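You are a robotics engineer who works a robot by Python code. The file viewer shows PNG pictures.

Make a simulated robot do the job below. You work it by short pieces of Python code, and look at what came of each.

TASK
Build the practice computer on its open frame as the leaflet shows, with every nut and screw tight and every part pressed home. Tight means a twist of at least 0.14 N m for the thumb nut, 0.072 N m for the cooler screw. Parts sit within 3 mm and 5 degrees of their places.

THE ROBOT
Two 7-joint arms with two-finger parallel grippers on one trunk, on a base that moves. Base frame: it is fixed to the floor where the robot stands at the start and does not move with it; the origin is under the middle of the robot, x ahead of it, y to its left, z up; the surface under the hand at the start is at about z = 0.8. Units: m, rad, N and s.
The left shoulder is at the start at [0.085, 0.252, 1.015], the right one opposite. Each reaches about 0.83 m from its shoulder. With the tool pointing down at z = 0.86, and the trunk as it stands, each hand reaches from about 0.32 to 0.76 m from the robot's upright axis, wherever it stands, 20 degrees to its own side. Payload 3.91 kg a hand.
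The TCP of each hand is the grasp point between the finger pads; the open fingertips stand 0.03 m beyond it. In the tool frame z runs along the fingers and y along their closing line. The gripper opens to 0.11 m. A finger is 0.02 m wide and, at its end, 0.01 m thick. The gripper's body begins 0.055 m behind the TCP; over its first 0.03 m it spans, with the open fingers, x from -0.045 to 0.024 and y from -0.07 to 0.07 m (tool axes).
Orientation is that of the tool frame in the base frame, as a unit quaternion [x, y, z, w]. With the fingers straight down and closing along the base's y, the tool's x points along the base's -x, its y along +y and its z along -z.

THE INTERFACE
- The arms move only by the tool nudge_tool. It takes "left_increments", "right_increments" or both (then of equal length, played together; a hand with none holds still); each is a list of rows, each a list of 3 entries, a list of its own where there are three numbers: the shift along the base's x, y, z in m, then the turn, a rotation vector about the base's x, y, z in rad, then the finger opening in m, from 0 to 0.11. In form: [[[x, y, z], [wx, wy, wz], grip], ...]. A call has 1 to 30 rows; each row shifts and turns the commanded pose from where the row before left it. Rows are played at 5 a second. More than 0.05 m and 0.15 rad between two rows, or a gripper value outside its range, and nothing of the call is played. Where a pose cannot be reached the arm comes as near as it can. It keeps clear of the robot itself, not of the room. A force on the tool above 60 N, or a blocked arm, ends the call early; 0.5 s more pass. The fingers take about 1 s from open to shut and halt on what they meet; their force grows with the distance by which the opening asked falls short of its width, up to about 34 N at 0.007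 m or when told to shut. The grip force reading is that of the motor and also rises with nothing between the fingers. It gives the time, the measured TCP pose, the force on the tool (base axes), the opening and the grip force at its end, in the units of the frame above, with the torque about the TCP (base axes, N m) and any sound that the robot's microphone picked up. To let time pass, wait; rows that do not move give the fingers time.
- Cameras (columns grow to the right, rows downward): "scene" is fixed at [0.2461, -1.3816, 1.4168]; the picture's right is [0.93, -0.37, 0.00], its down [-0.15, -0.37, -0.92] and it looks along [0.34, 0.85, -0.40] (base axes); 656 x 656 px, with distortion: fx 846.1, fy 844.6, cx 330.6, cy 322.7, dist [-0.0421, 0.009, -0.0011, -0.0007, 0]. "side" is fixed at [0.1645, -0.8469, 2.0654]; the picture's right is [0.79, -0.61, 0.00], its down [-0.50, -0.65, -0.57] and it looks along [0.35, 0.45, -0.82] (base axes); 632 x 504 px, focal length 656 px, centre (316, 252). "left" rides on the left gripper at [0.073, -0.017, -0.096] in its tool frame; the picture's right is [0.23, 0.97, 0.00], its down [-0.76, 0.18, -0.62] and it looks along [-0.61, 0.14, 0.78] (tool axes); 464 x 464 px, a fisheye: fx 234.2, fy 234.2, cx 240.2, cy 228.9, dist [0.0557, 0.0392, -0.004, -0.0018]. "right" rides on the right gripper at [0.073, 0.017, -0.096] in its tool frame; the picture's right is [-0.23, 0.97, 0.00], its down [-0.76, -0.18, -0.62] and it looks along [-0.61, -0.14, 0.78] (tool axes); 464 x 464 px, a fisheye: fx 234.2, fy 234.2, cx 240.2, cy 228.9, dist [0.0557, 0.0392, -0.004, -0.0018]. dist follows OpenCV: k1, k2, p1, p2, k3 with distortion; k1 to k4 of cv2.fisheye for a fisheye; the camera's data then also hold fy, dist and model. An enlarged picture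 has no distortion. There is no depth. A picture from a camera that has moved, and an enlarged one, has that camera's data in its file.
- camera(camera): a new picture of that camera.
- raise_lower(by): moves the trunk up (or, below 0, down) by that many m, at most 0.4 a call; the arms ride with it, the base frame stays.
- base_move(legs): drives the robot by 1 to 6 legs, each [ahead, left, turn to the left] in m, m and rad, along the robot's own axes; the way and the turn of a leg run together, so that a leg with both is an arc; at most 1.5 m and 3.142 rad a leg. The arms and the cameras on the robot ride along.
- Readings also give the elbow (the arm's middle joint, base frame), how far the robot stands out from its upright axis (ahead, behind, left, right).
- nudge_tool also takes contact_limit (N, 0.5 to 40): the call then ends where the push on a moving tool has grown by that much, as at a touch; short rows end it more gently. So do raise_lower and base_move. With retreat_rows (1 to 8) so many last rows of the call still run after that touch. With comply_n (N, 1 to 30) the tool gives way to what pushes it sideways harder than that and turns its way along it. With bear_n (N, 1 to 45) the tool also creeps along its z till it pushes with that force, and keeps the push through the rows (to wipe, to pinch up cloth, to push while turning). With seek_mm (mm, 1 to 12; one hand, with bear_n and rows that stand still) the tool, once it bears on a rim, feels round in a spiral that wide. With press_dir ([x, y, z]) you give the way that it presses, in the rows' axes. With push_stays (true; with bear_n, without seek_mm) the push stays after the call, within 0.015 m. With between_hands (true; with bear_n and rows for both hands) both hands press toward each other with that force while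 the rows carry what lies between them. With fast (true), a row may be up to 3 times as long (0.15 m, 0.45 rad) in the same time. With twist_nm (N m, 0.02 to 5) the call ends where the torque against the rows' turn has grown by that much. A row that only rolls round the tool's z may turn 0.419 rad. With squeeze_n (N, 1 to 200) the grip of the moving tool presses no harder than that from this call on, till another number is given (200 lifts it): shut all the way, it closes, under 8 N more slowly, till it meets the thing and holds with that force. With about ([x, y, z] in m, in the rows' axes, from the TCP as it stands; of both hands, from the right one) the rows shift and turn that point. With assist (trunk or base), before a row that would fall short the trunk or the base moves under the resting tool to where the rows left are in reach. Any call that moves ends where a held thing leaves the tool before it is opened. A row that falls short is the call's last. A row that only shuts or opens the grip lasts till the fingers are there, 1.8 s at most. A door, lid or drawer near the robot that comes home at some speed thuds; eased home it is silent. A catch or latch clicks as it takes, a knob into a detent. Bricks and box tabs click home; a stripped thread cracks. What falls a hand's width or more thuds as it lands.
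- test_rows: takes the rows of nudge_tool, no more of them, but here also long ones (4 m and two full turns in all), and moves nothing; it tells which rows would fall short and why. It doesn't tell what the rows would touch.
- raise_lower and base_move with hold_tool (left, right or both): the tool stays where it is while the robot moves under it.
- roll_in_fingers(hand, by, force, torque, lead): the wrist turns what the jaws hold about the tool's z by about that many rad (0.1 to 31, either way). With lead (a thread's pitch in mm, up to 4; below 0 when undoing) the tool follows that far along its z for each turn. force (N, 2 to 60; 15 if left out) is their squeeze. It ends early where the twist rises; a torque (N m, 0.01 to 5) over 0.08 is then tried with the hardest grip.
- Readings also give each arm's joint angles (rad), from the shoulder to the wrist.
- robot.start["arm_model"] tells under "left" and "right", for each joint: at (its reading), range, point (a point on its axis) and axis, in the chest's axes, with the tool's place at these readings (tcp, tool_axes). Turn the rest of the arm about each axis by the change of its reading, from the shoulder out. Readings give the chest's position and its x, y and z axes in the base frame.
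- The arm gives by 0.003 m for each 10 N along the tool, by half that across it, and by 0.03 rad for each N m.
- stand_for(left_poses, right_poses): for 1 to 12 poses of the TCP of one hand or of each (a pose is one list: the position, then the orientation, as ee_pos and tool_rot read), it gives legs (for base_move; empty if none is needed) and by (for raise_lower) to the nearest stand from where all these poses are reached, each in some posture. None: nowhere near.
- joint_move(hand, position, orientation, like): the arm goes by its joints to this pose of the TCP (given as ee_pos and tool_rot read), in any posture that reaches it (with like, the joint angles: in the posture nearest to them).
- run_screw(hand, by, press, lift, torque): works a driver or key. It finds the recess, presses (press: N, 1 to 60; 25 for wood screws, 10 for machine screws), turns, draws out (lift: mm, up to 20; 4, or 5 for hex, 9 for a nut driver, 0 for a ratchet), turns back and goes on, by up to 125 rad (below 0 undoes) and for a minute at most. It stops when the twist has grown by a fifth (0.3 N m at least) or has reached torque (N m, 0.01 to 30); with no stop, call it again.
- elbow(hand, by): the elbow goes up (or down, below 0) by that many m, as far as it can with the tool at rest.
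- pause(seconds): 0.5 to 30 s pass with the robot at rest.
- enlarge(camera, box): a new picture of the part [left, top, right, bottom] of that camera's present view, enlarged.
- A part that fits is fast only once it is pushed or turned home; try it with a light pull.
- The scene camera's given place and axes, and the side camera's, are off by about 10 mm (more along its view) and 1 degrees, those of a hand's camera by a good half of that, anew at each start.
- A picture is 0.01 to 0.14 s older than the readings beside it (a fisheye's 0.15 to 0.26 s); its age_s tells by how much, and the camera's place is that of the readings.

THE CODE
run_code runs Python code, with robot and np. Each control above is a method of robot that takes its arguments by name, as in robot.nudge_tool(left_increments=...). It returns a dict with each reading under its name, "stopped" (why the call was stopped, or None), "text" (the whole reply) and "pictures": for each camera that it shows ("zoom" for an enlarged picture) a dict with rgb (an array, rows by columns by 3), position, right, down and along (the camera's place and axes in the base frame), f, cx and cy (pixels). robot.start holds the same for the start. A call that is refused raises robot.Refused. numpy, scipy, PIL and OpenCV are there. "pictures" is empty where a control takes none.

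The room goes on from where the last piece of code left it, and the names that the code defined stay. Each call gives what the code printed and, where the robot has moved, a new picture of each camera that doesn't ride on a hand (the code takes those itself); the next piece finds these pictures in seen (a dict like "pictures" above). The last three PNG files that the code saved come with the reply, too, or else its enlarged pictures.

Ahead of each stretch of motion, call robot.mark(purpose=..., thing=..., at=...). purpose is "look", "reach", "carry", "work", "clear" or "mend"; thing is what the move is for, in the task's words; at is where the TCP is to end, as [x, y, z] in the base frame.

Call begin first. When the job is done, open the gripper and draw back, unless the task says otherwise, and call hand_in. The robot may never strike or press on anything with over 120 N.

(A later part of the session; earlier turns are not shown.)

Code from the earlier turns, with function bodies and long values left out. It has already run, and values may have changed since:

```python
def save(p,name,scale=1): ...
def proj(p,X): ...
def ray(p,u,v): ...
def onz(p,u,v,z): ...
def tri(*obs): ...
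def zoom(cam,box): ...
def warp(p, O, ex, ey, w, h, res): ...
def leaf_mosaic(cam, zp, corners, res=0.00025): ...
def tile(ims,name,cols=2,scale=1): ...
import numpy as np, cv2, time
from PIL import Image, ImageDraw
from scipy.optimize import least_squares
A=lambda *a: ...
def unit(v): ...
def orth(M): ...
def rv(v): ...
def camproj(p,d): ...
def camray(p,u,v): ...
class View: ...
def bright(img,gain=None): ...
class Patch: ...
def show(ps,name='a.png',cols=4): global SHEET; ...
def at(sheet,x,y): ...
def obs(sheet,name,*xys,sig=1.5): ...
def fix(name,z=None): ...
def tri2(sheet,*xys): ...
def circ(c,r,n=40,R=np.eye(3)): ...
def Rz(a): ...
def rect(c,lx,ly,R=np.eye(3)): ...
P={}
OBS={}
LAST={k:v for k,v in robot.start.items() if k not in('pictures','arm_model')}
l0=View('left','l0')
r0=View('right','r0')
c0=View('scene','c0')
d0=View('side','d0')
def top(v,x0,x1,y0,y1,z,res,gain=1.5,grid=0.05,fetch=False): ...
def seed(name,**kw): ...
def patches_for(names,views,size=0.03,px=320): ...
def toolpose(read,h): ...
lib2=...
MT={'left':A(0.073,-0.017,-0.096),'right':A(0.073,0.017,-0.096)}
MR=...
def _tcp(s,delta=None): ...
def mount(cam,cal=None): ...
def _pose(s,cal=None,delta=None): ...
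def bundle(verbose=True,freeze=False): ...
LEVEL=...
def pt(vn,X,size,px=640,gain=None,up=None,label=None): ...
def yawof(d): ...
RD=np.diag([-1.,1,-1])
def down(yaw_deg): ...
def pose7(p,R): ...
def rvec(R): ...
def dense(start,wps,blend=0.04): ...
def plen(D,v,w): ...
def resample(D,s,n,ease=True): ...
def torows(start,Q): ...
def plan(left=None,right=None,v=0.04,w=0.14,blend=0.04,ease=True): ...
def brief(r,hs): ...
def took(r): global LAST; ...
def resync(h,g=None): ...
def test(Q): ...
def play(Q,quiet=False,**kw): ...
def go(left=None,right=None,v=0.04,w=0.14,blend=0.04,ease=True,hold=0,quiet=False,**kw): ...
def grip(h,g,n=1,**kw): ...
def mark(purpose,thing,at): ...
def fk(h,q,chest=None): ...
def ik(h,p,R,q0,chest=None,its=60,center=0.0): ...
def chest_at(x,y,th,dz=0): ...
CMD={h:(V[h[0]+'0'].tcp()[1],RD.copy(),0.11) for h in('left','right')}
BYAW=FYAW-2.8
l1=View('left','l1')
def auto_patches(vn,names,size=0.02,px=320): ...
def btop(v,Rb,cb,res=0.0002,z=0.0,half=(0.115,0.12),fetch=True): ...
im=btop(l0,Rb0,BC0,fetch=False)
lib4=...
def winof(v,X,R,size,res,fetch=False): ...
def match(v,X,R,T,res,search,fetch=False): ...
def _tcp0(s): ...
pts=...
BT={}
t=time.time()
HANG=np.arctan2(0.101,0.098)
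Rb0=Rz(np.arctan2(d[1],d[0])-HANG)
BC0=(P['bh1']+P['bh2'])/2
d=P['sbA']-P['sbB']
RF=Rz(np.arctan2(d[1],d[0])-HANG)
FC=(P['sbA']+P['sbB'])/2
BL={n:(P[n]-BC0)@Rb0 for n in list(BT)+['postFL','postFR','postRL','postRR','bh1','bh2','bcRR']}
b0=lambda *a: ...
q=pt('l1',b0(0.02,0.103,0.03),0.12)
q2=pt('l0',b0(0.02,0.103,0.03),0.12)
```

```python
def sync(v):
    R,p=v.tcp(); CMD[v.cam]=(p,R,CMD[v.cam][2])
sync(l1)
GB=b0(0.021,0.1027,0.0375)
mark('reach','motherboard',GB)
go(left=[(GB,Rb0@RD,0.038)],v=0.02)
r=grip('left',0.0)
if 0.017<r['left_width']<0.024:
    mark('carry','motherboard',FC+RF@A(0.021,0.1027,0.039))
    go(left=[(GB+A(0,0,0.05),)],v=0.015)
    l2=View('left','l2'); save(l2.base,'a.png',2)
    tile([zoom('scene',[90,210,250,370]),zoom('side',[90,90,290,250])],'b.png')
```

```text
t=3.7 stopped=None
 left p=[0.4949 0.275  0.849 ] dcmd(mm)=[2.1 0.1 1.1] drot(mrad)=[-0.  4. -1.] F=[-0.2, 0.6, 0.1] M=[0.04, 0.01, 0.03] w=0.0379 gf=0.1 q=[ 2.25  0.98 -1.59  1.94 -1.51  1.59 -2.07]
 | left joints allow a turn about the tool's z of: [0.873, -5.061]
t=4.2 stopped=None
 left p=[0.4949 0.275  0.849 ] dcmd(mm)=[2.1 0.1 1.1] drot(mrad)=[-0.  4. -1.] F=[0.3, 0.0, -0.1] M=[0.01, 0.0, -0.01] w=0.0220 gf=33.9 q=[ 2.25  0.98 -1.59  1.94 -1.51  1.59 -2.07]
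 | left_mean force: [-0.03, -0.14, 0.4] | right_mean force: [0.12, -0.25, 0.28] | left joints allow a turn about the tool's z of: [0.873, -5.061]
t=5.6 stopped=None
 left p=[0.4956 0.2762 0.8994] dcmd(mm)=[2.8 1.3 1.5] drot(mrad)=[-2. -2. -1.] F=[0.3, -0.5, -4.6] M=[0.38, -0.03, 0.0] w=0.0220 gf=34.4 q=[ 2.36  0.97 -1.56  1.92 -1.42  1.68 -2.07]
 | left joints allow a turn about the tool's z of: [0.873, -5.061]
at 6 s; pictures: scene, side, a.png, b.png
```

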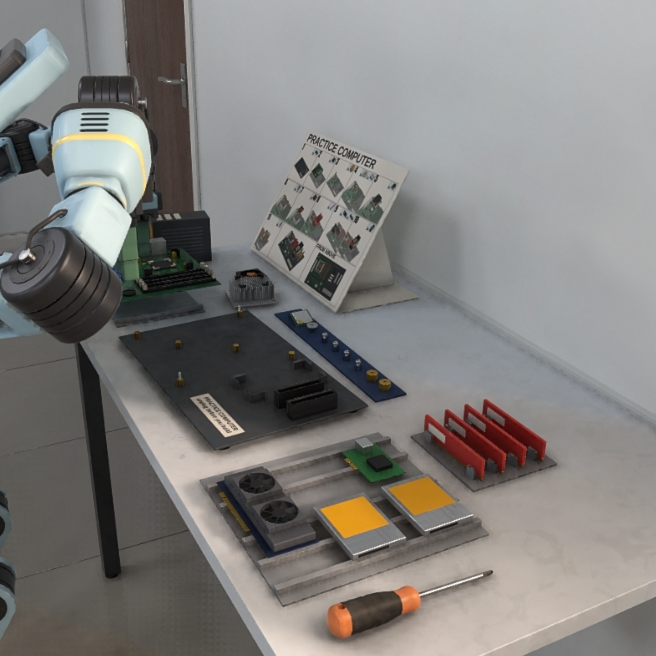

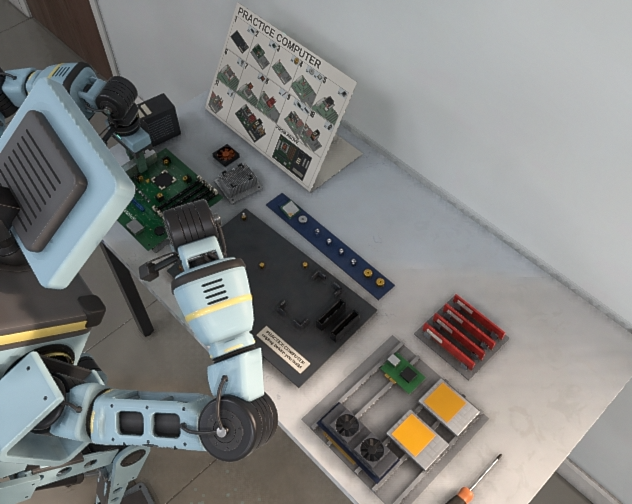

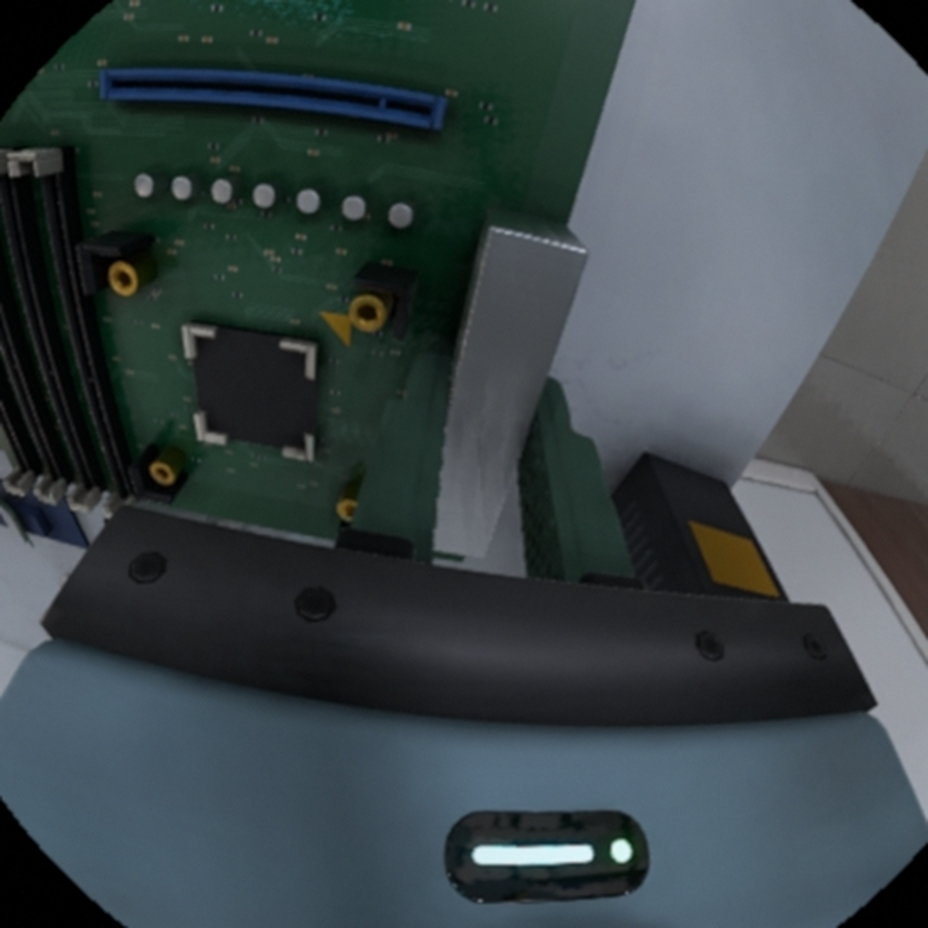

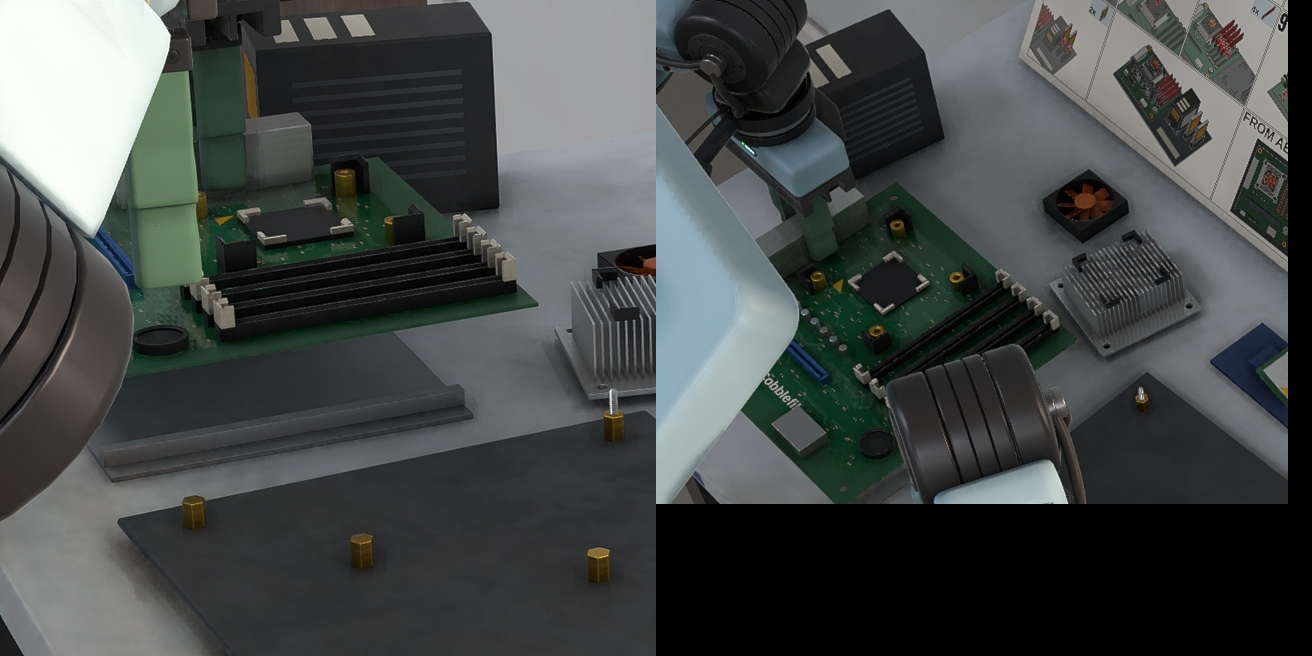

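```python
lib5=r'''
def plane_obs(v,Rb,cb,LOC,TPL,search=0.003,thr=0.7,fetch=True,maxn=None,names=None):
    out=[]
    for n in (names or TPL):
        X=cb+Rb@LOC[n]; c=v.tocam(X); uv=camproj(v.base,c)[0]; h,w=v.base['rgb'].shape[:2]
        if c[2]<0.15*np.linalg.norm(c) or not(5<uv[0]<w-5 and 5<uv[1]<h-5): continue
        if v.cam in MT:
            if np.hypot(uv[0]-232,uv[1]-232)>280 or uv[1]>300: continue
        Y,sc=match(v,X,Rb,TPL[n],0.0001,search,fetch)
        if sc>thr: out.append((v,LOC[n],unit(v.tocam(Y)),n))
    return out
def fit_body(ob,R0,c0_,prior=(0.05,0.02),verbose=True):
    def res(x):
        R=rv(x[:3])@R0; c=c0_+x[3:]; o=[]
        for v,l,d,n in ob:
            q=v.tocam(c+R@l); o.append((q-np.linalg.norm(q)*d)/0.00015)
        return np.concatenate(o+[x[:3]/prior[0],x[3:]/prior[1]])
    s=least_squares(res,np.zeros(6),loss='cauchy',x_scale=0.001); e=np.linalg.norm(res(s.x)[:-6].reshape(-1,3),axis=1)*0.15
    if verbose: print('fit n',len(ob),{vn:sum(o[0].name==vn for o in ob) for vn in {o[0].name for o in ob}},'median mm %.2f'%np.median(e),'out',int((e>0.5).sum()))
    return rv(s.x[:3])@R0,c0_+s.x[3:]
def fit_view(v,ob,verbose=True,sp=(0.0015,0.0008)):
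    # ob: list of (world point, dir)
    X=np.array([o[0] for o in ob]); D=np.array([o[1] for o in ob])
    def res(x):
        R,p=v.pose(None,x); q=(X-p)@R
        return np.concatenate([((q-np.linalg.norm(q,axis=1,keepdims=True)*D)/0.00012).ravel(),x[:3]/sp[0],x[3:]/sp[1]])
    s=least_squares(res,v.delta,loss='soft_l1',x_scale=0.001); v.delta=s.x; e=np.linalg.norm(res(s.x)[:-6].reshape(-1,3),axis=1)*0.12
    R,p=v.tcp()
    if verbose: print(v.name,'n',len(ob),'median mm %.2f'%np.median(e),'out',int((e>0.5).sum()),'delta',np.round(s.x*1000,1),'tcp',p,'err vs cmd',np.round((p-CMD[v.cam][0])*1000,2),np.round(rvec(R@CMD[v.cam][1].T)*1000,1))
'''
exec(lib5)
# undo the sync: keep the truly commanded pose
Rs,psy=l1.tcp(); pc=A(0.4927,0.2757,0.904); Rc=down(BYAW)
CMD['left']=(CMD['left'][0]-psy+pc, CMD['left'][1]@Rs.T@Rc, 0.0); print(CMD['left'])
l2.tcp(); print(l2.disc,l2.tcp()[1])
c2=View('scene','c2'); d2=View('side','d2')
cb=BC0+A(0,0,0.05)
ob=plane_obs(l2,Rb0,cb,BL,BT,0.005); R1,c1=fit_body(ob,Rb0,cb)
Rt,ptc=l2.tcp(); HB=(Rt.T@R1,Rt.T@(c1-ptc)); print('hand view',c1,rvec(R1@Rb0.T),HB[1])
ob2=plane_obs(d2,R1,c1,BL,BT,0.003)+plane_obs(c2,R1,c1,BL,BT,0.003); R2,c2_=fit_body(ob2,R1,c1); print('fixed',c2_,rvec(R2@Rb0.T))
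```

```text
(array([0.495 , 0.2748, 0.8981]), array([[-0.9937, -0.1122, -0.0001],
       [-0.1122,  0.9937, -0.0031],
       [ 0.0005, -0.003 , -1.    ]]), 0.0)
[ 0.1 -0.1  0.3  0.3  0.1 -0.2 -0.4  0.  -0.1  0.3  0.2  0.1  0.8 -0.9  0.1 -1.1  0.7 -0.2] [0.4955 0.2763 0.8991]
fit n 36 {'l2': 36} median mm 0.03 out 0
hand view [0.485  0.1723 0.8616] [ 0.0025 -0.0074  0.0007] [ 0.0221 -0.1021  0.0377]
fit n 49 {'c2': 2, 'd2': 47} median mm 0.04 out 0
fixed [0.4847 0.1721 0.8606] [ 0.0033 -0.0057  0.0002]
at 6 s; pictures: 233_zoom.png, 234_zoom.png, 235_zoom.png
```

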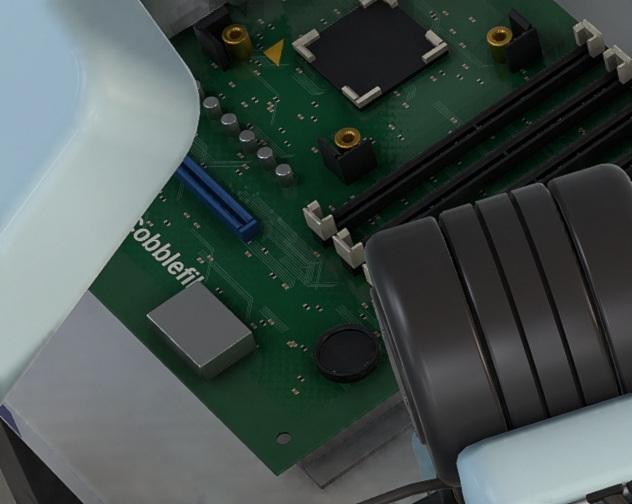

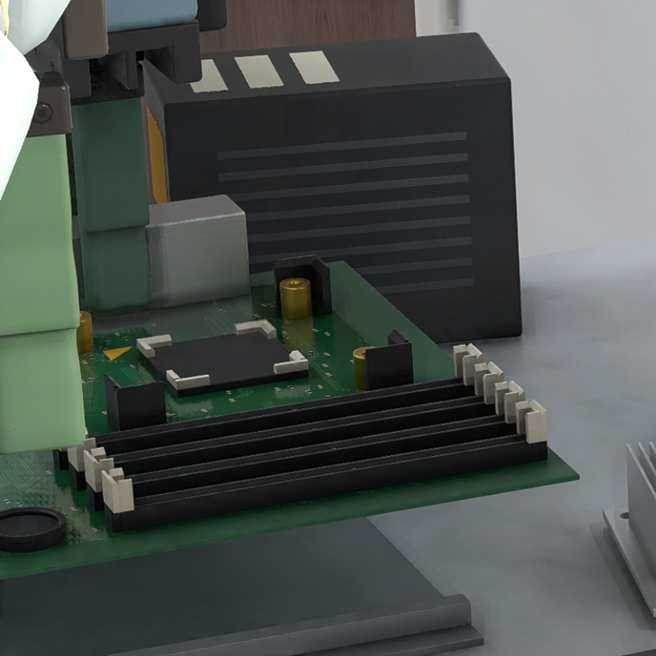

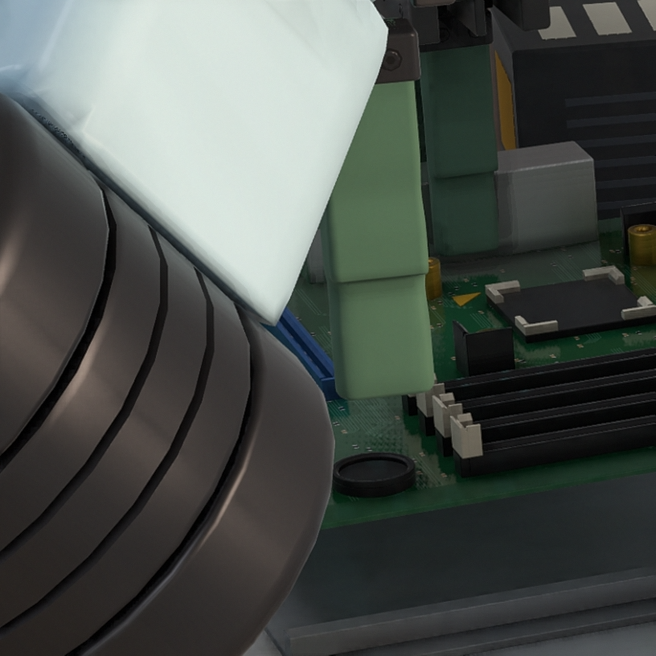

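```python
def blank(): Image.new('RGB',(8,8)).save('z.png')
BZ=FC[2]+0.0016   # board top when seated
def tcp_for(H,Ro,co): 
    R=Ro@H[0].T; return co-R@H[1],R
pT,RT=tcp_for(HB,RF,A(FC[0],FC[1],0.8405)); print(pT,rvec(RT@(RF@RD).T))
mark('carry','motherboard',tcp_for(HB,RF,A(FC[0],FC[1],BZ))[0])
r=go(left=[(A(pT[0],pT[1],0.897),RT),(pT,)],v=0.03,blend=0.015,hold=1)
l3=View('left','l3'); r3=View('right','r3'); c3=View('scene','c3'); d3=View('side','d3')
cb=A(FC[0],FC[1],0.8405); print(l3.tcp()[1]-pT)
# right camera: re-localise on the frame label
FT={}; 
for n in ('lab1','lab3'): FT[n]=winof(r0,P[n],RF,0.016,0.0001)
for n in FT:
    Y,sc=match(r3,P[n],RF,FT[n],0.0001,0.003,True); print(n,sc,(Y-P[n])*1000)
print(r3.tcp()[1],r0.tcp()[1])
ob=plane_obs(d3,RF,cb,BL,BT,0.003)+plane_obs(c3,RF,cb,BL,BT,0.003); R2,c2_=fit_body(ob,RF,cb); print('fixed',(c2_-cb)*1000,rvec(R2@RF.T)*1000)
ps=[]
for vn in('c3','d3','r3'):
    for n,s in(('bh1','stB'),('bh2','stA')):
        q=pt(vn,c2_+R2@BL[n]-A(0,0,0.006),0.04,400); q.dots([P[s],c2_+R2@BL[n]]); ps.append(q)
show(ps,'a.png',2)
```

```text
[0.5526 0.0132 0.8777] [-0.0049  0.0048 -0.002 ]
t=8.6 stopped=None
 left p=[0.5511 0.0132 0.8798] dcmd(mm)=[-1.5 -0.   2.1] drot(mrad)=[-2.  1.  1.] F=[0.1, 0.4, -5.7] M=[0.38, 0.0, 0.02] w=0.0220 gf=34.0 q=[ 2.32  0.2  -1.59  1.4  -1.44  1.6  -1.78]
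 | left joints allow a turn about the tool's z of: [1.222, -4.887]
[-0.0011  0.0002  0.0015]
lab1 0.985687255859375 [ 0.2846 -0.0378  0.    ]
lab3 0.9948555827140808 [ 0.2197 -0.1865  0.    ]
[ 0.3917 -0.2419  1.0627] [ 0.3914 -0.242   1.0624]
fit n 69 {'c3': 43, 'd3': 26} median mm 0.05 out 0
fixed [-0.6192  0.0011  0.6425] [-1.3936  2.2902  1.6275]
at 9 s; pictures: scene, side, a.png
```

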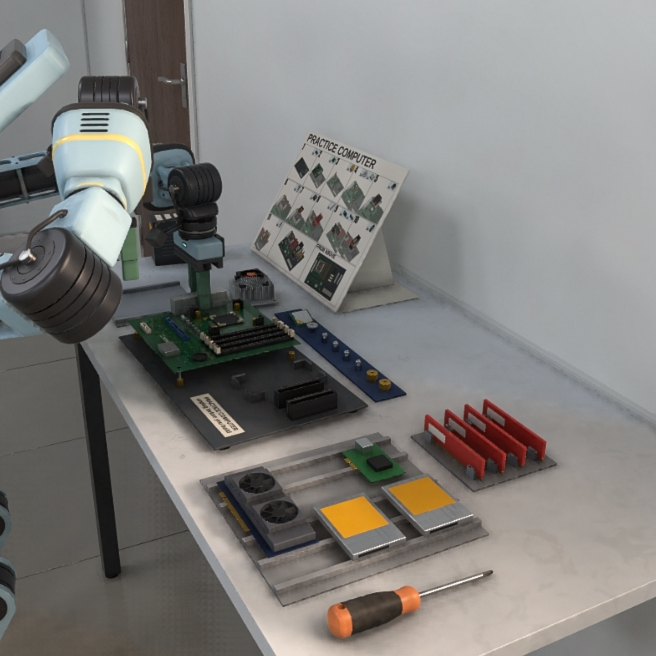

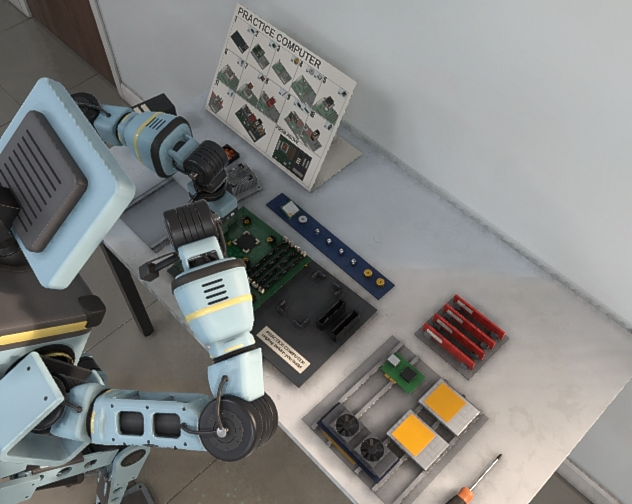

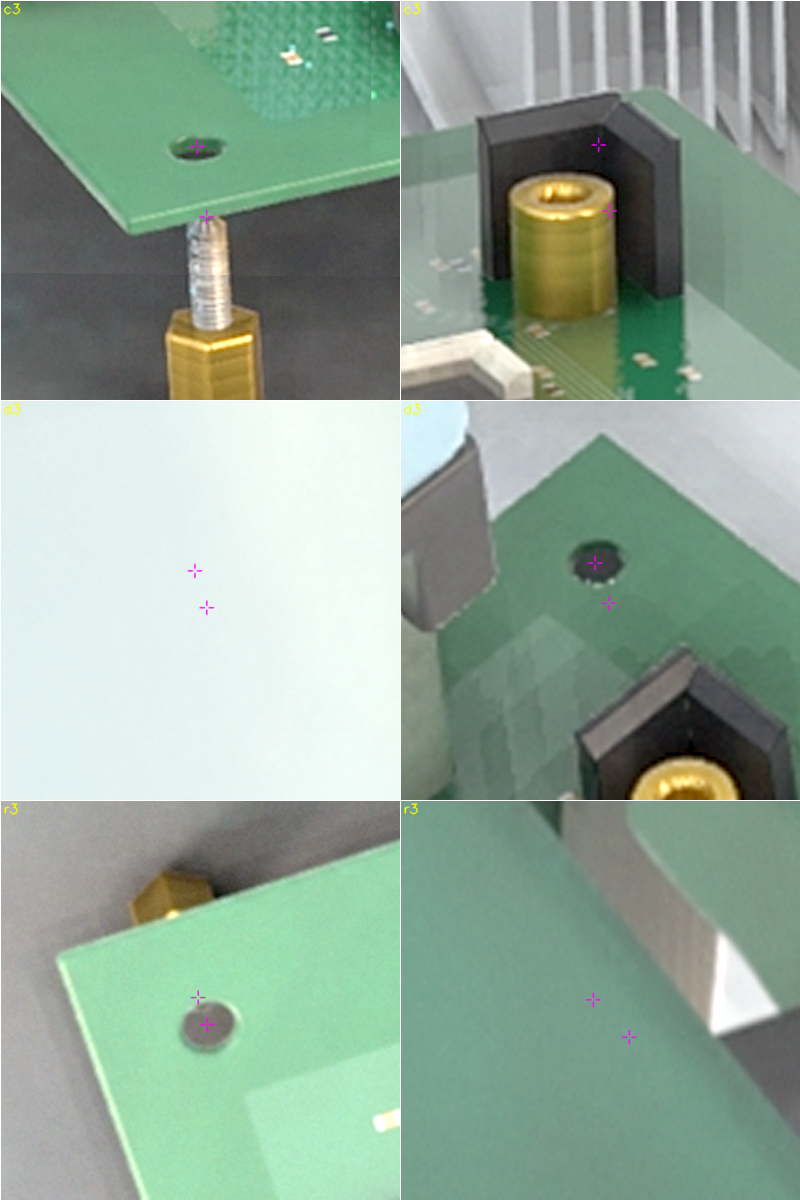

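```python
p,R,g=CMD['left']
r=go(left=[(p+A(0.0002,0,-0.0195),)],v=0.004,hold=1,contact_limit=8)
c4=View('scene','c4'); d4=View('side','d4'); cb=A(FC[0],FC[1],BZ)
ob=plane_obs(d4,RF,cb,BL,BT,0.003)+plane_obs(c4,RF,cb,BL,BT,0.003); R2,c2_=fit_body(ob,RF,cb); print('fixed',(c2_-cb)*1000,rvec(R2@RF.T)*1000)
show([pt('c4',P['sbB'],0.04,400),pt('d4',P['sbA'],0.04,400),pt('c4',P['so4'],0.04,400),pt('c4',P['so1'],0.04,400)],'a.png',4)
```

```text
t=10.9 stopped=stopped in row 8 (left hand): the force on the tool changed by as much as was asked; the commanded pose now lies on the row's line, as far along as the tool got
 left p=[0.5539 0.014  0.862 ] dcmd(mm)=[1.1 0.8 3.8] drot(mrad)=[-2.  1.  1.] F=[-1.2, -1.0, -2.1] M=[0.4, -0.1, 0.0] w=0.0220 gf=34.0 q=[ 2.29  0.21 -1.6   1.41 -1.46  1.58 -1.78]
 | left joints allow a turn about the tool's z of: [1.222, -4.887] | stopped in row 8 (left hand): the force on the tool changed by as much as was asked; the commanded pose now lies on the row's line, as far along as the tool got
fit n 70 {'d4': 24, 'c4': 46} median mm 0.05 out 0
fixed [0.6892 0.2125 0.6249] [-0.4765  1.0026  0.3658]
at 11 s; pictures: scene, side, a.png
```

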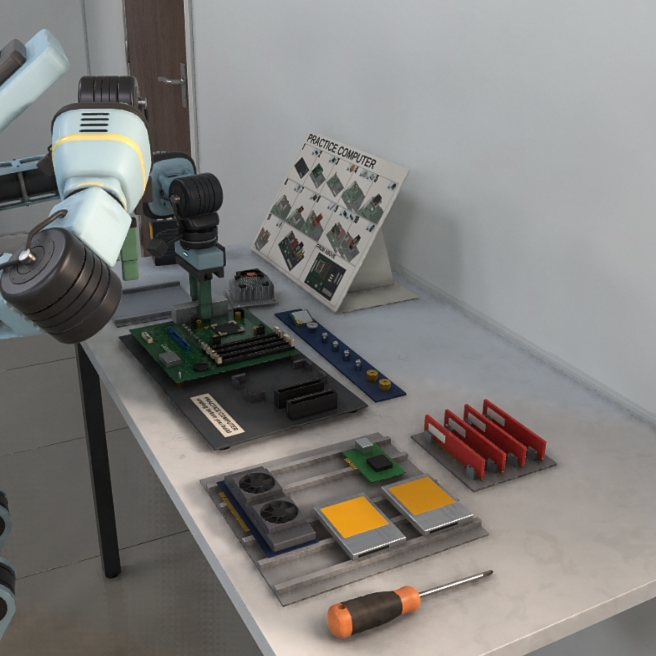

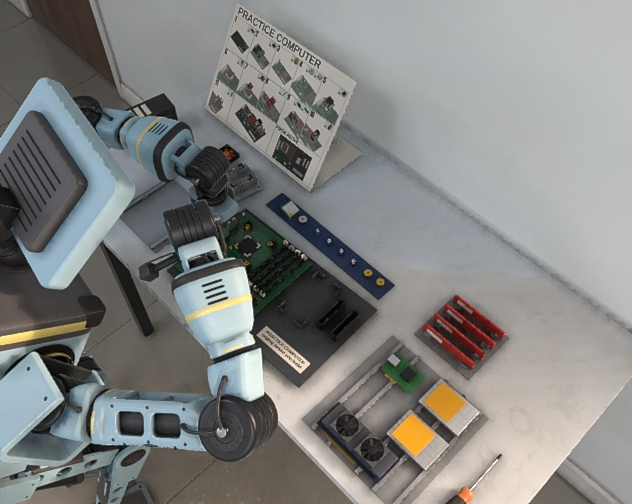

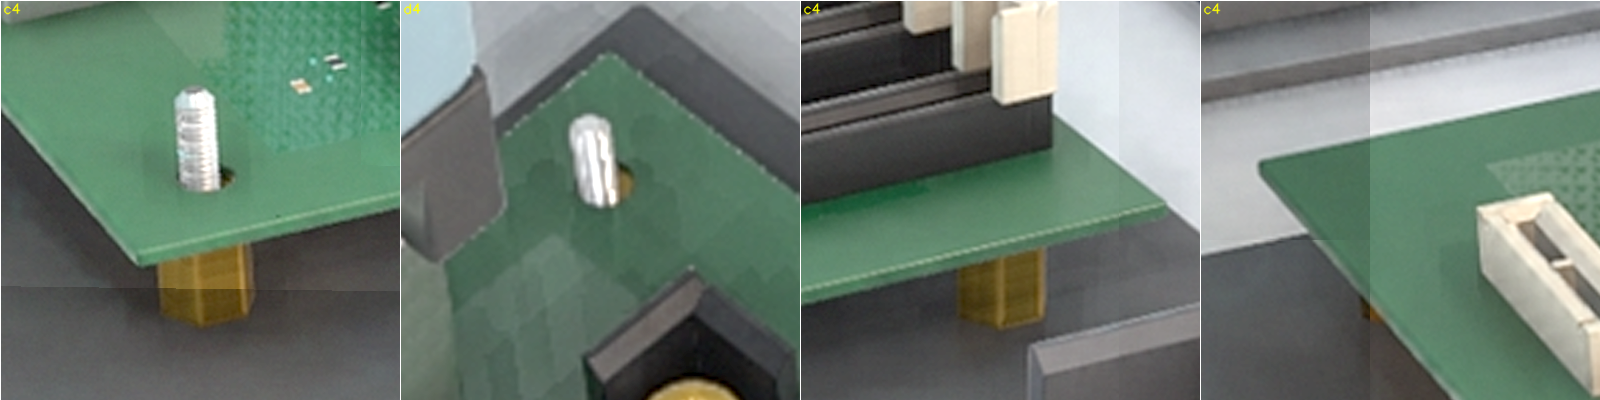

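```python
fb=lambda *a: A(FC[0],FC[1],BZ)+RF@A(*a)
def tiltR(yaw,axis,deg): return rv(unit(axis)*np.radians(deg))@down(yaw)
cases=[('right','nut2',(0.766,-0.314,0.836),down(0)),('right','studB',fb(-0.098,-0.101,0.04),down(0)),('right','studA',fb(0.098,0.101,0.04),down(20)),
('right','cell',(0.737,-0.065,0.84),down(5)),('right','scr1',(0.745,-0.115,0.84),down(-85)),('right','scr1b',(0.745,-0.115,0.84),down(5)),('right','holeFL',fb(0.003,0.0655,0.05),down(-81)),('right','holeRL',fb(0.078,0.0655,0.05),down(99)),
('left','cpu',(0.734,-0.027,0.838),tiltR(95.7,(1,0.1,0),21)),('left','sock',fb(0.04,0.028,0.035),down(9)),('left','cooler',(0.68,0.13,0.85),down(-5)),('left','fan',(0.71,0.23,0.835),down(5)),
('left','drvRR',fb(0.078,-0.0095,0.2),down(9)),('left','drvFL',fb(0.003,0.0655,0.2),down(9)),('right','drv',(0.57,-0.76,0.83),down(0)),('left','psu',(0.565,0.358,0.9),down(-3)),('left','psuT',(0.605,-0.26,0.92),down(9)),('right','ramfar',(0.87,-0.52,0.85),down(-85))]
q0={'left':[2.32,0.5,-1.59,1.6,-1.44,1.6,-1.78],'right':[2.3,0.6,-1.5,1.7,1.6,-1.6,1.5]}
print(np.round(fk('right',q0['right'])[0],3), np.round(fk('right',q0['right'])[1],2))
for st in((0.13,-0.08,0),(0.15,-0.09,0),(0.17,-0.1,0)):
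    ch=chest_at(*st); print(st)
    for h,n,p,R in cases:
        q,e,m,el=ik(h,p,R,q0[h],ch,center=0.05); print('  ',h,n,'err %.3f margin %.2f'%(e,m),np.round(q,2),np.round(el,2))
blank()
```

```text
[ 0.558 -0.147  0.9  ] [[-0.92  0.38  0.12]
 [ 0.39  0.92  0.05]
 [-0.09  0.09 -0.99]]
(0.13, -0.08, 0)
   right nut2 err 0.000 margin 0.41 [ 2.2   0.58 -1.56  1.28  1.58 -1.6   0.7 ] [ 0.51 -0.49  1.02]
   right studB err 0.000 margin 0.09 [ 2.29  0.67 -1.52  2.43  1.72 -1.59  1.76] [ 0.5  -0.51  1.04]
   right studA err 0.000 margin 0.32 [ 2.27 -0.09 -1.55  1.31  1.65 -1.6   1.05] [ 0.55 -0.27  1.04]
   right cell err 0.000 margin 0.41 [ 2.21  0.03 -1.56  1.05  1.59 -1.59  0.93] [ 0.55 -0.31  1.02]
   right scr1 err 0.000 margin 0.42 [ 2.22  0.16 -1.57  1.15  1.6  -1.59  2.47] [ 0.55 -0.35  1.02]
   right scr1b err 0.000 margin 0.41 [ 2.21  0.16 -1.57  1.15  1.59 -1.59  0.9 ] [ 0.55 -0.35  1.02]
   right holeFL err 0.000 margin 0.00 [ 2.67  0.05 -1.89  1.8   2.01 -1.21  3.  ] [ 0.52 -0.32  1.16]
   right holeRL err 0.000 margin 0.39 [ 2.28  0.04 -1.53  1.5   1.67 -1.62 -0.27] [ 0.55 -0.32  1.05]
   left cpu err 0.000 margin 0.25 [ 2.32  0.   -1.82  1.03 -1.49  1.76 -0.48] [0.55 0.14 1.05]
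   left sock err 0.000 margin 0.47 [ 2.32  0.32 -1.61  1.86 -1.45  1.54 -1.45] [0.54 0.25 1.05]
   left cooler err 0.000 margin 0.43 [ 2.27  0.72 -1.61  1.72 -1.5   1.58 -2.24] [0.49 0.37 1.03]
   left fan err 0.000 margin 0.44 [ 2.24  0.87 -1.61  1.57 -1.53  1.57 -2.35] [0.46 0.41 1.02]
   left drvRR err 0.000 margin 0.24 [ 2.58  0.16 -1.48  1.43 -1.2   1.77 -1.66] [0.53 0.2  1.14]
   left drvFL err 0.000 margin 0.25 [ 2.6   0.39 -1.4   1.87 -1.1   1.75 -1.43] [0.51 0.27 1.14]
   right drv err 0.000 margin 0.40 [ 2.12  1.48 -1.47  1.25  1.55 -1.6  -0.23] [ 0.28 -0.66  1.01]
   left psu err 0.000 margin 0.23 [ 2.3   1.42 -1.46  1.98 -1.46  1.77 -2.62] [0.3  0.5  1.02]
   left psuT err 0.000 margin 0.06 [ 2.42 -0.34 -1.56  1.02 -1.35  1.63 -1.62] [0.51 0.03 1.08]
   right ramfar err 0.035 margin 0.07 [ 2.23  0.33 -1.52  0.1   1.51 -1.61  1.25] [ 0.54 -0.41  1.03]
(0.15, -0.09, 0)
   right nut2 err 0.000 margin 0.41 [ 2.2   0.61 -1.56  1.4   1.58 -1.6   0.78] [ 0.53 -0.51  1.02]
   right studB err 0.000 margin 0.04 [ 2.3   0.62 -1.51  2.47  1.73 -1.57  1.86] [ 0.52 -0.51  1.05]
   right studA err 0.000 margin 0.30 [ 2.27 -0.1  -1.55  1.36  1.66 -1.6   1.11] [ 0.56 -0.28  1.04]
   right cell err 0.000 margin 0.42 [ 2.22  0.04 -1.57  1.14  1.6  -1.59  1.01] [ 0.57 -0.33  1.02]
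   right scr1 err 0.000 margin 0.42 [ 2.22  0.17 -1.57  1.24  1.61 -1.59  2.55] [ 0.57 -0.37  1.02]
   right scr1b err 0.000 margin 0.42 [ 2.22  0.17 -1.57  1.24  1.6  -1.59  0.98] [ 0.57 -0.37  1.02]
   right holeFL err 0.000 margin 0.00 [ 2.78 -0.02 -1.96  1.83  2.12 -1.09  3.  ] [ 0.52 -0.31  1.19]
   right holeRL err 0.000 margin 0.39 [ 2.29  0.02 -1.53  1.54  1.67 -1.61 -0.2 ] [ 0.57 -0.32  1.05]
   left cpu err 0.000 margin 0.26 [ 2.34  0.08 -1.82  1.19 -1.48  1.75 -0.4 ] [0.57 0.16 1.06]
   left sock err 0.000 margin 0.47 [ 2.32  0.36 -1.61  1.95 -1.45  1.53 -1.39] [0.56 0.25 1.06]
   left cooler err 0.000 margin 0.42 [ 2.27  0.78 -1.6   1.81 -1.5   1.58 -2.21] [0.49 0.38 1.03]
   left fan err 0.000 margin 0.43 [ 2.24  0.93 -1.61  1.66 -1.54  1.57 -2.33] [0.46 0.41 1.02]
   left drvRR err 0.000 margin 0.25 [ 2.58  0.21 -1.47  1.53 -1.18  1.76 -1.6 ] [0.54 0.2  1.14]
   left drvFL err 0.000 margin 0.26 [ 2.6   0.43 -1.38  1.95 -1.08  1.75 -1.38] [0.52 0.27 1.14]
   right drv err 0.000 margin 0.41 [ 2.1   1.55 -1.46  1.37  1.56 -1.6  -0.19] [ 0.27 -0.67  1.01]
   left psu err 0.000 margin 0.22 [ 2.29  1.49 -1.44  2.03 -1.45  1.78 -2.63] [0.3  0.49 1.02]
   left psuT err 0.000 margin 0.12 [ 2.43 -0.28 -1.55  1.16 -1.34  1.62 -1.53] [0.54 0.04 1.09]
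   right ramfar err 0.015 margin 0.07 [ 2.22  0.32 -1.48  0.1   1.47 -1.62  1.26] [ 0.56 -0.42  1.03]
(0.17, -0.1, 0)
   right nut2 err 0.000 margin 0.41 [ 2.2   0.64 -1.56  1.5   1.59 -1.59  0.86] [ 0.54 -0.53  1.02]
   right studB err 0.000 margin 0.00 [ 2.31  0.56 -1.51  2.51  1.74 -1.56  1.95] [ 0.55 -0.5   1.05]
   right studA err 0.000 margin 0.28 [ 2.28 -0.12 -1.55  1.4   1.66 -1.59  1.17] [ 0.58 -0.28  1.04]
   right cell err 0.000 margin 0.42 [ 2.22  0.05 -1.57  1.22  1.61 -1.59  1.09] [ 0.59 -0.34  1.02]
   right scr1 err 0.000 margin 0.38 [ 2.23  0.18 -1.58  1.33  1.61 -1.58  2.63] [ 0.59 -0.38  1.03]
   right scr1b err 0.000 margin 0.42 [ 2.22  0.18 -1.57  1.32  1.61 -1.59  1.06] [ 0.59 -0.38  1.02]
   right holeFL err 0.000 margin 0.00 [ 2.87 -0.09 -2.    1.85  2.21 -1.01  3.  ] [ 0.52 -0.3   1.21]
   right holeRL err 0.000 margin 0.40 [ 2.29 -0.   -1.53  1.58  1.68 -1.61 -0.14] [ 0.59 -0.32  1.05]
   left cpu err 0.000 margin 0.26 [ 2.36  0.14 -1.82  1.32 -1.46  1.74 -0.33] [0.59 0.17 1.06]
   left sock err 0.000 margin 0.48 [ 2.33  0.39 -1.6   2.04 -1.44  1.53 -1.34] [0.57 0.25 1.06]
   left cooler err 0.000 margin 0.42 [ 2.27  0.84 -1.6   1.89 -1.5   1.59 -2.18] [0.5  0.38 1.03]
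   left fan err 0.000 margin 0.43 [ 2.24  1.   -1.6   1.74 -1.54  1.58 -2.31] [0.46 0.42 1.02]
   left drvRR err 0.000 margin 0.25 [ 2.59  0.25 -1.45  1.63 -1.16  1.76 -1.54] [0.56 0.21 1.14]
   left drvFL err 0.000 margin 0.26 [ 2.6   0.46 -1.35  2.03 -1.05  1.75 -1.33] [0.54 0.27 1.14]
   right drv err 0.000 margin 0.42 [ 2.09  1.62 -1.46  1.47  1.57 -1.59 -0.15] [ 0.27 -0.69  1.01]
   left psu err 0.000 margin 0.22 [ 2.28  1.56 -1.41  2.08 -1.45  1.79 -2.66] [0.29 0.49 1.02]
   left psuT err 0.000 margin 0.17 [ 2.43 -0.24 -1.54  1.29 -1.33  1.61 -1.45] [0.56 0.05 1.09]
   right ramfar err 0.000 margin 0.38 [ 2.22  0.5  -1.53  0.48  1.53 -1.63  1.47] [ 0.56 -0.48  1.02]
at 11 s; pictures: z.png
```

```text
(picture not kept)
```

```python
p,R,g=CMD['left']
mark('clear','motherboard',(0.50,0.30,0.99))
play({'left':[(p+A(0,0,-0.0005),R,0.036)]*3},quiet=True)
go(left=[(p+A(0,0,0.075),),(A(0.50,0.30,0.99),down(6),0.07)],blend=0.035)
def basemove(legs,**kw):
    b0_=A(LAST['robot x, y, heading']); r=robot.base_move(legs=legs,**kw); took(r); b1=A(LAST['robot x, y, heading'])
    Rr=Rz(b1[2]-b0_[2])
    for h in CMD:
        if kw.get('hold_tool') in (h,'both'): continue
        p,R,g=CMD[h]; CMD[h]=(Rr@(p-A(b0_[0],b0_[1],0))+A(b1[0],b1[1],0),Rr@R,g)
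    print(b1,LAST['chest position'],LAST['stands out']); brief(r,list(CMD)); return r
mark('reach','thumb nut',(0.51,-0.326,1.06))
r=basemove([[0.118,-0.084,0.0]])
```

```text
t=14.9 stopped=None
 left p=[0.4975 0.301  0.9907] dcmd(mm)=[-2.5  1.   0.7] drot(mrad)=[-8. -4.  1.] F=[0.1, -0.6, -0.4] M=[-0.03, -0.02, 0.01] w=0.0696 gf=0.1 q=[ 2.47  0.96 -1.45  1.79 -1.32  1.87 -2.16]
 | left joints allow a turn about the tool's z of: [0.873, -5.236]
[ 0.1157 -0.0833 -0.004 ] [0.1839, -0.0849, 1.0265] [0.55, 0.319, 0.578, 0.569]
t=16.7 stopped=None
 left p=[0.6145 0.2158 0.9901] dcmd(mm)=[-5.8  0.8  0.1] drot(mrad)=[-8. -4.  6.] F=[-1.0, 0.3, 0.0] M=[0.0, 0.03, 0.02] w=0.0696 gf=0.0 q=[ 2.47  0.96 -1.45  1.79 -1.32  1.87 -2.15]
 right p=[ 0.509  -0.3262  1.0615] dcmd(mm)=[ 0.   0.2 -1.4] drot(mrad)=[-2.  0.  5.] F=[0.4, -0.6, 0.0] M=[0.01, -0.03, 0.04] w=0.1099 gf=0.0 q=[ 2.55  0.9  -1.22  2.03  2.11 -2.01  1.3 ]
at 17 s; pictures: scene, side
```

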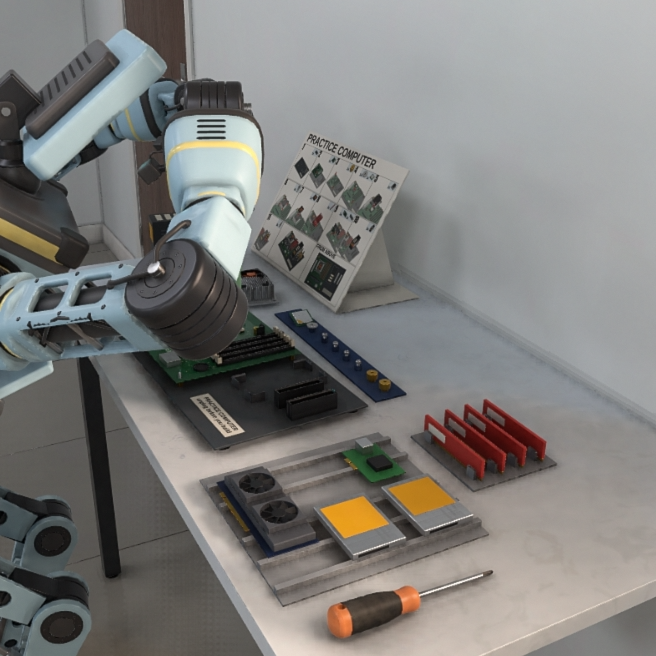

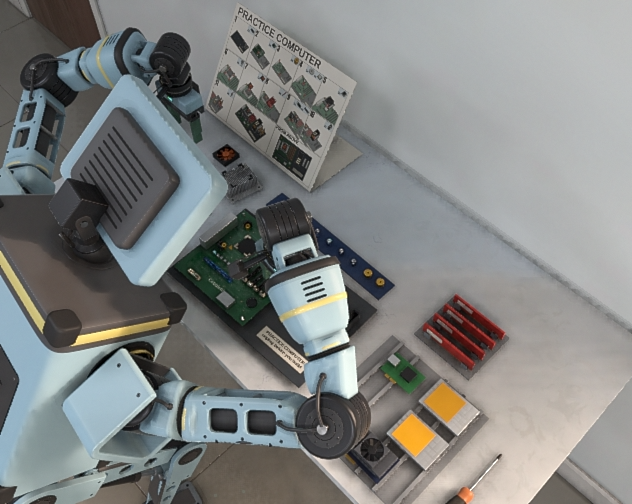

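```python
CMD['left']=(A(0.617,0.215,0.99),down(6),0.07); CMD['right']=(A(0.5087,-0.3267,1.0625),down(0),0.11)
c5=View('scene','c5'); d5=View('side','d5'); r5=View('right','r5'); l5=View('left','l5')
cb=A(FC[0],FC[1],BZ)
ob=plane_obs(d5,RF,cb,BL,BT,0.003)+plane_obs(c5,RF,cb,BL,BT,0.003); RB,CB=fit_body(ob,RF,cb); print('fixed',(CB-cb)*1000,rvec(RB@RF.T)*1000)
sd=unit(P['nut2']-P['cell']); print(sd)
guess={'nut1':P['nut2']-sd*0.036,'nut2':P['nut2']}
for i in range(4): guess['s%d'%(i+1)]=P['cell']+sd*(0.05+0.04*i)+A(0,0,0.002)
ps=[]
for n in('nut1','nut2'):
    for vn in('c0','d0','r5'): ps.append(pt(vn,guess[n]-A(0,0,0.006),0.034,420,label=n+vn))
show(ps,'a.png',3)
ps=[]
for vn in('c0','d0','r5'):
    for n in('s1','s2','s3','s4'): ps.append(pt(vn,guess[n]-A(0,0,0.004),0.024,320,label=n+vn))
show(ps,'b.png',4)
save(r5.base,'c.png',2)
```

```text
fit n 54 {'c5': 13, 'd5': 41} median mm 0.04 out 0
fixed [0.6946 0.1046 0.6119] [-1.2259 -0.1896  0.6464]
[ 0.1152 -0.9933  0.0069]
at 17 s; pictures: a.png, b.png, c.png
```

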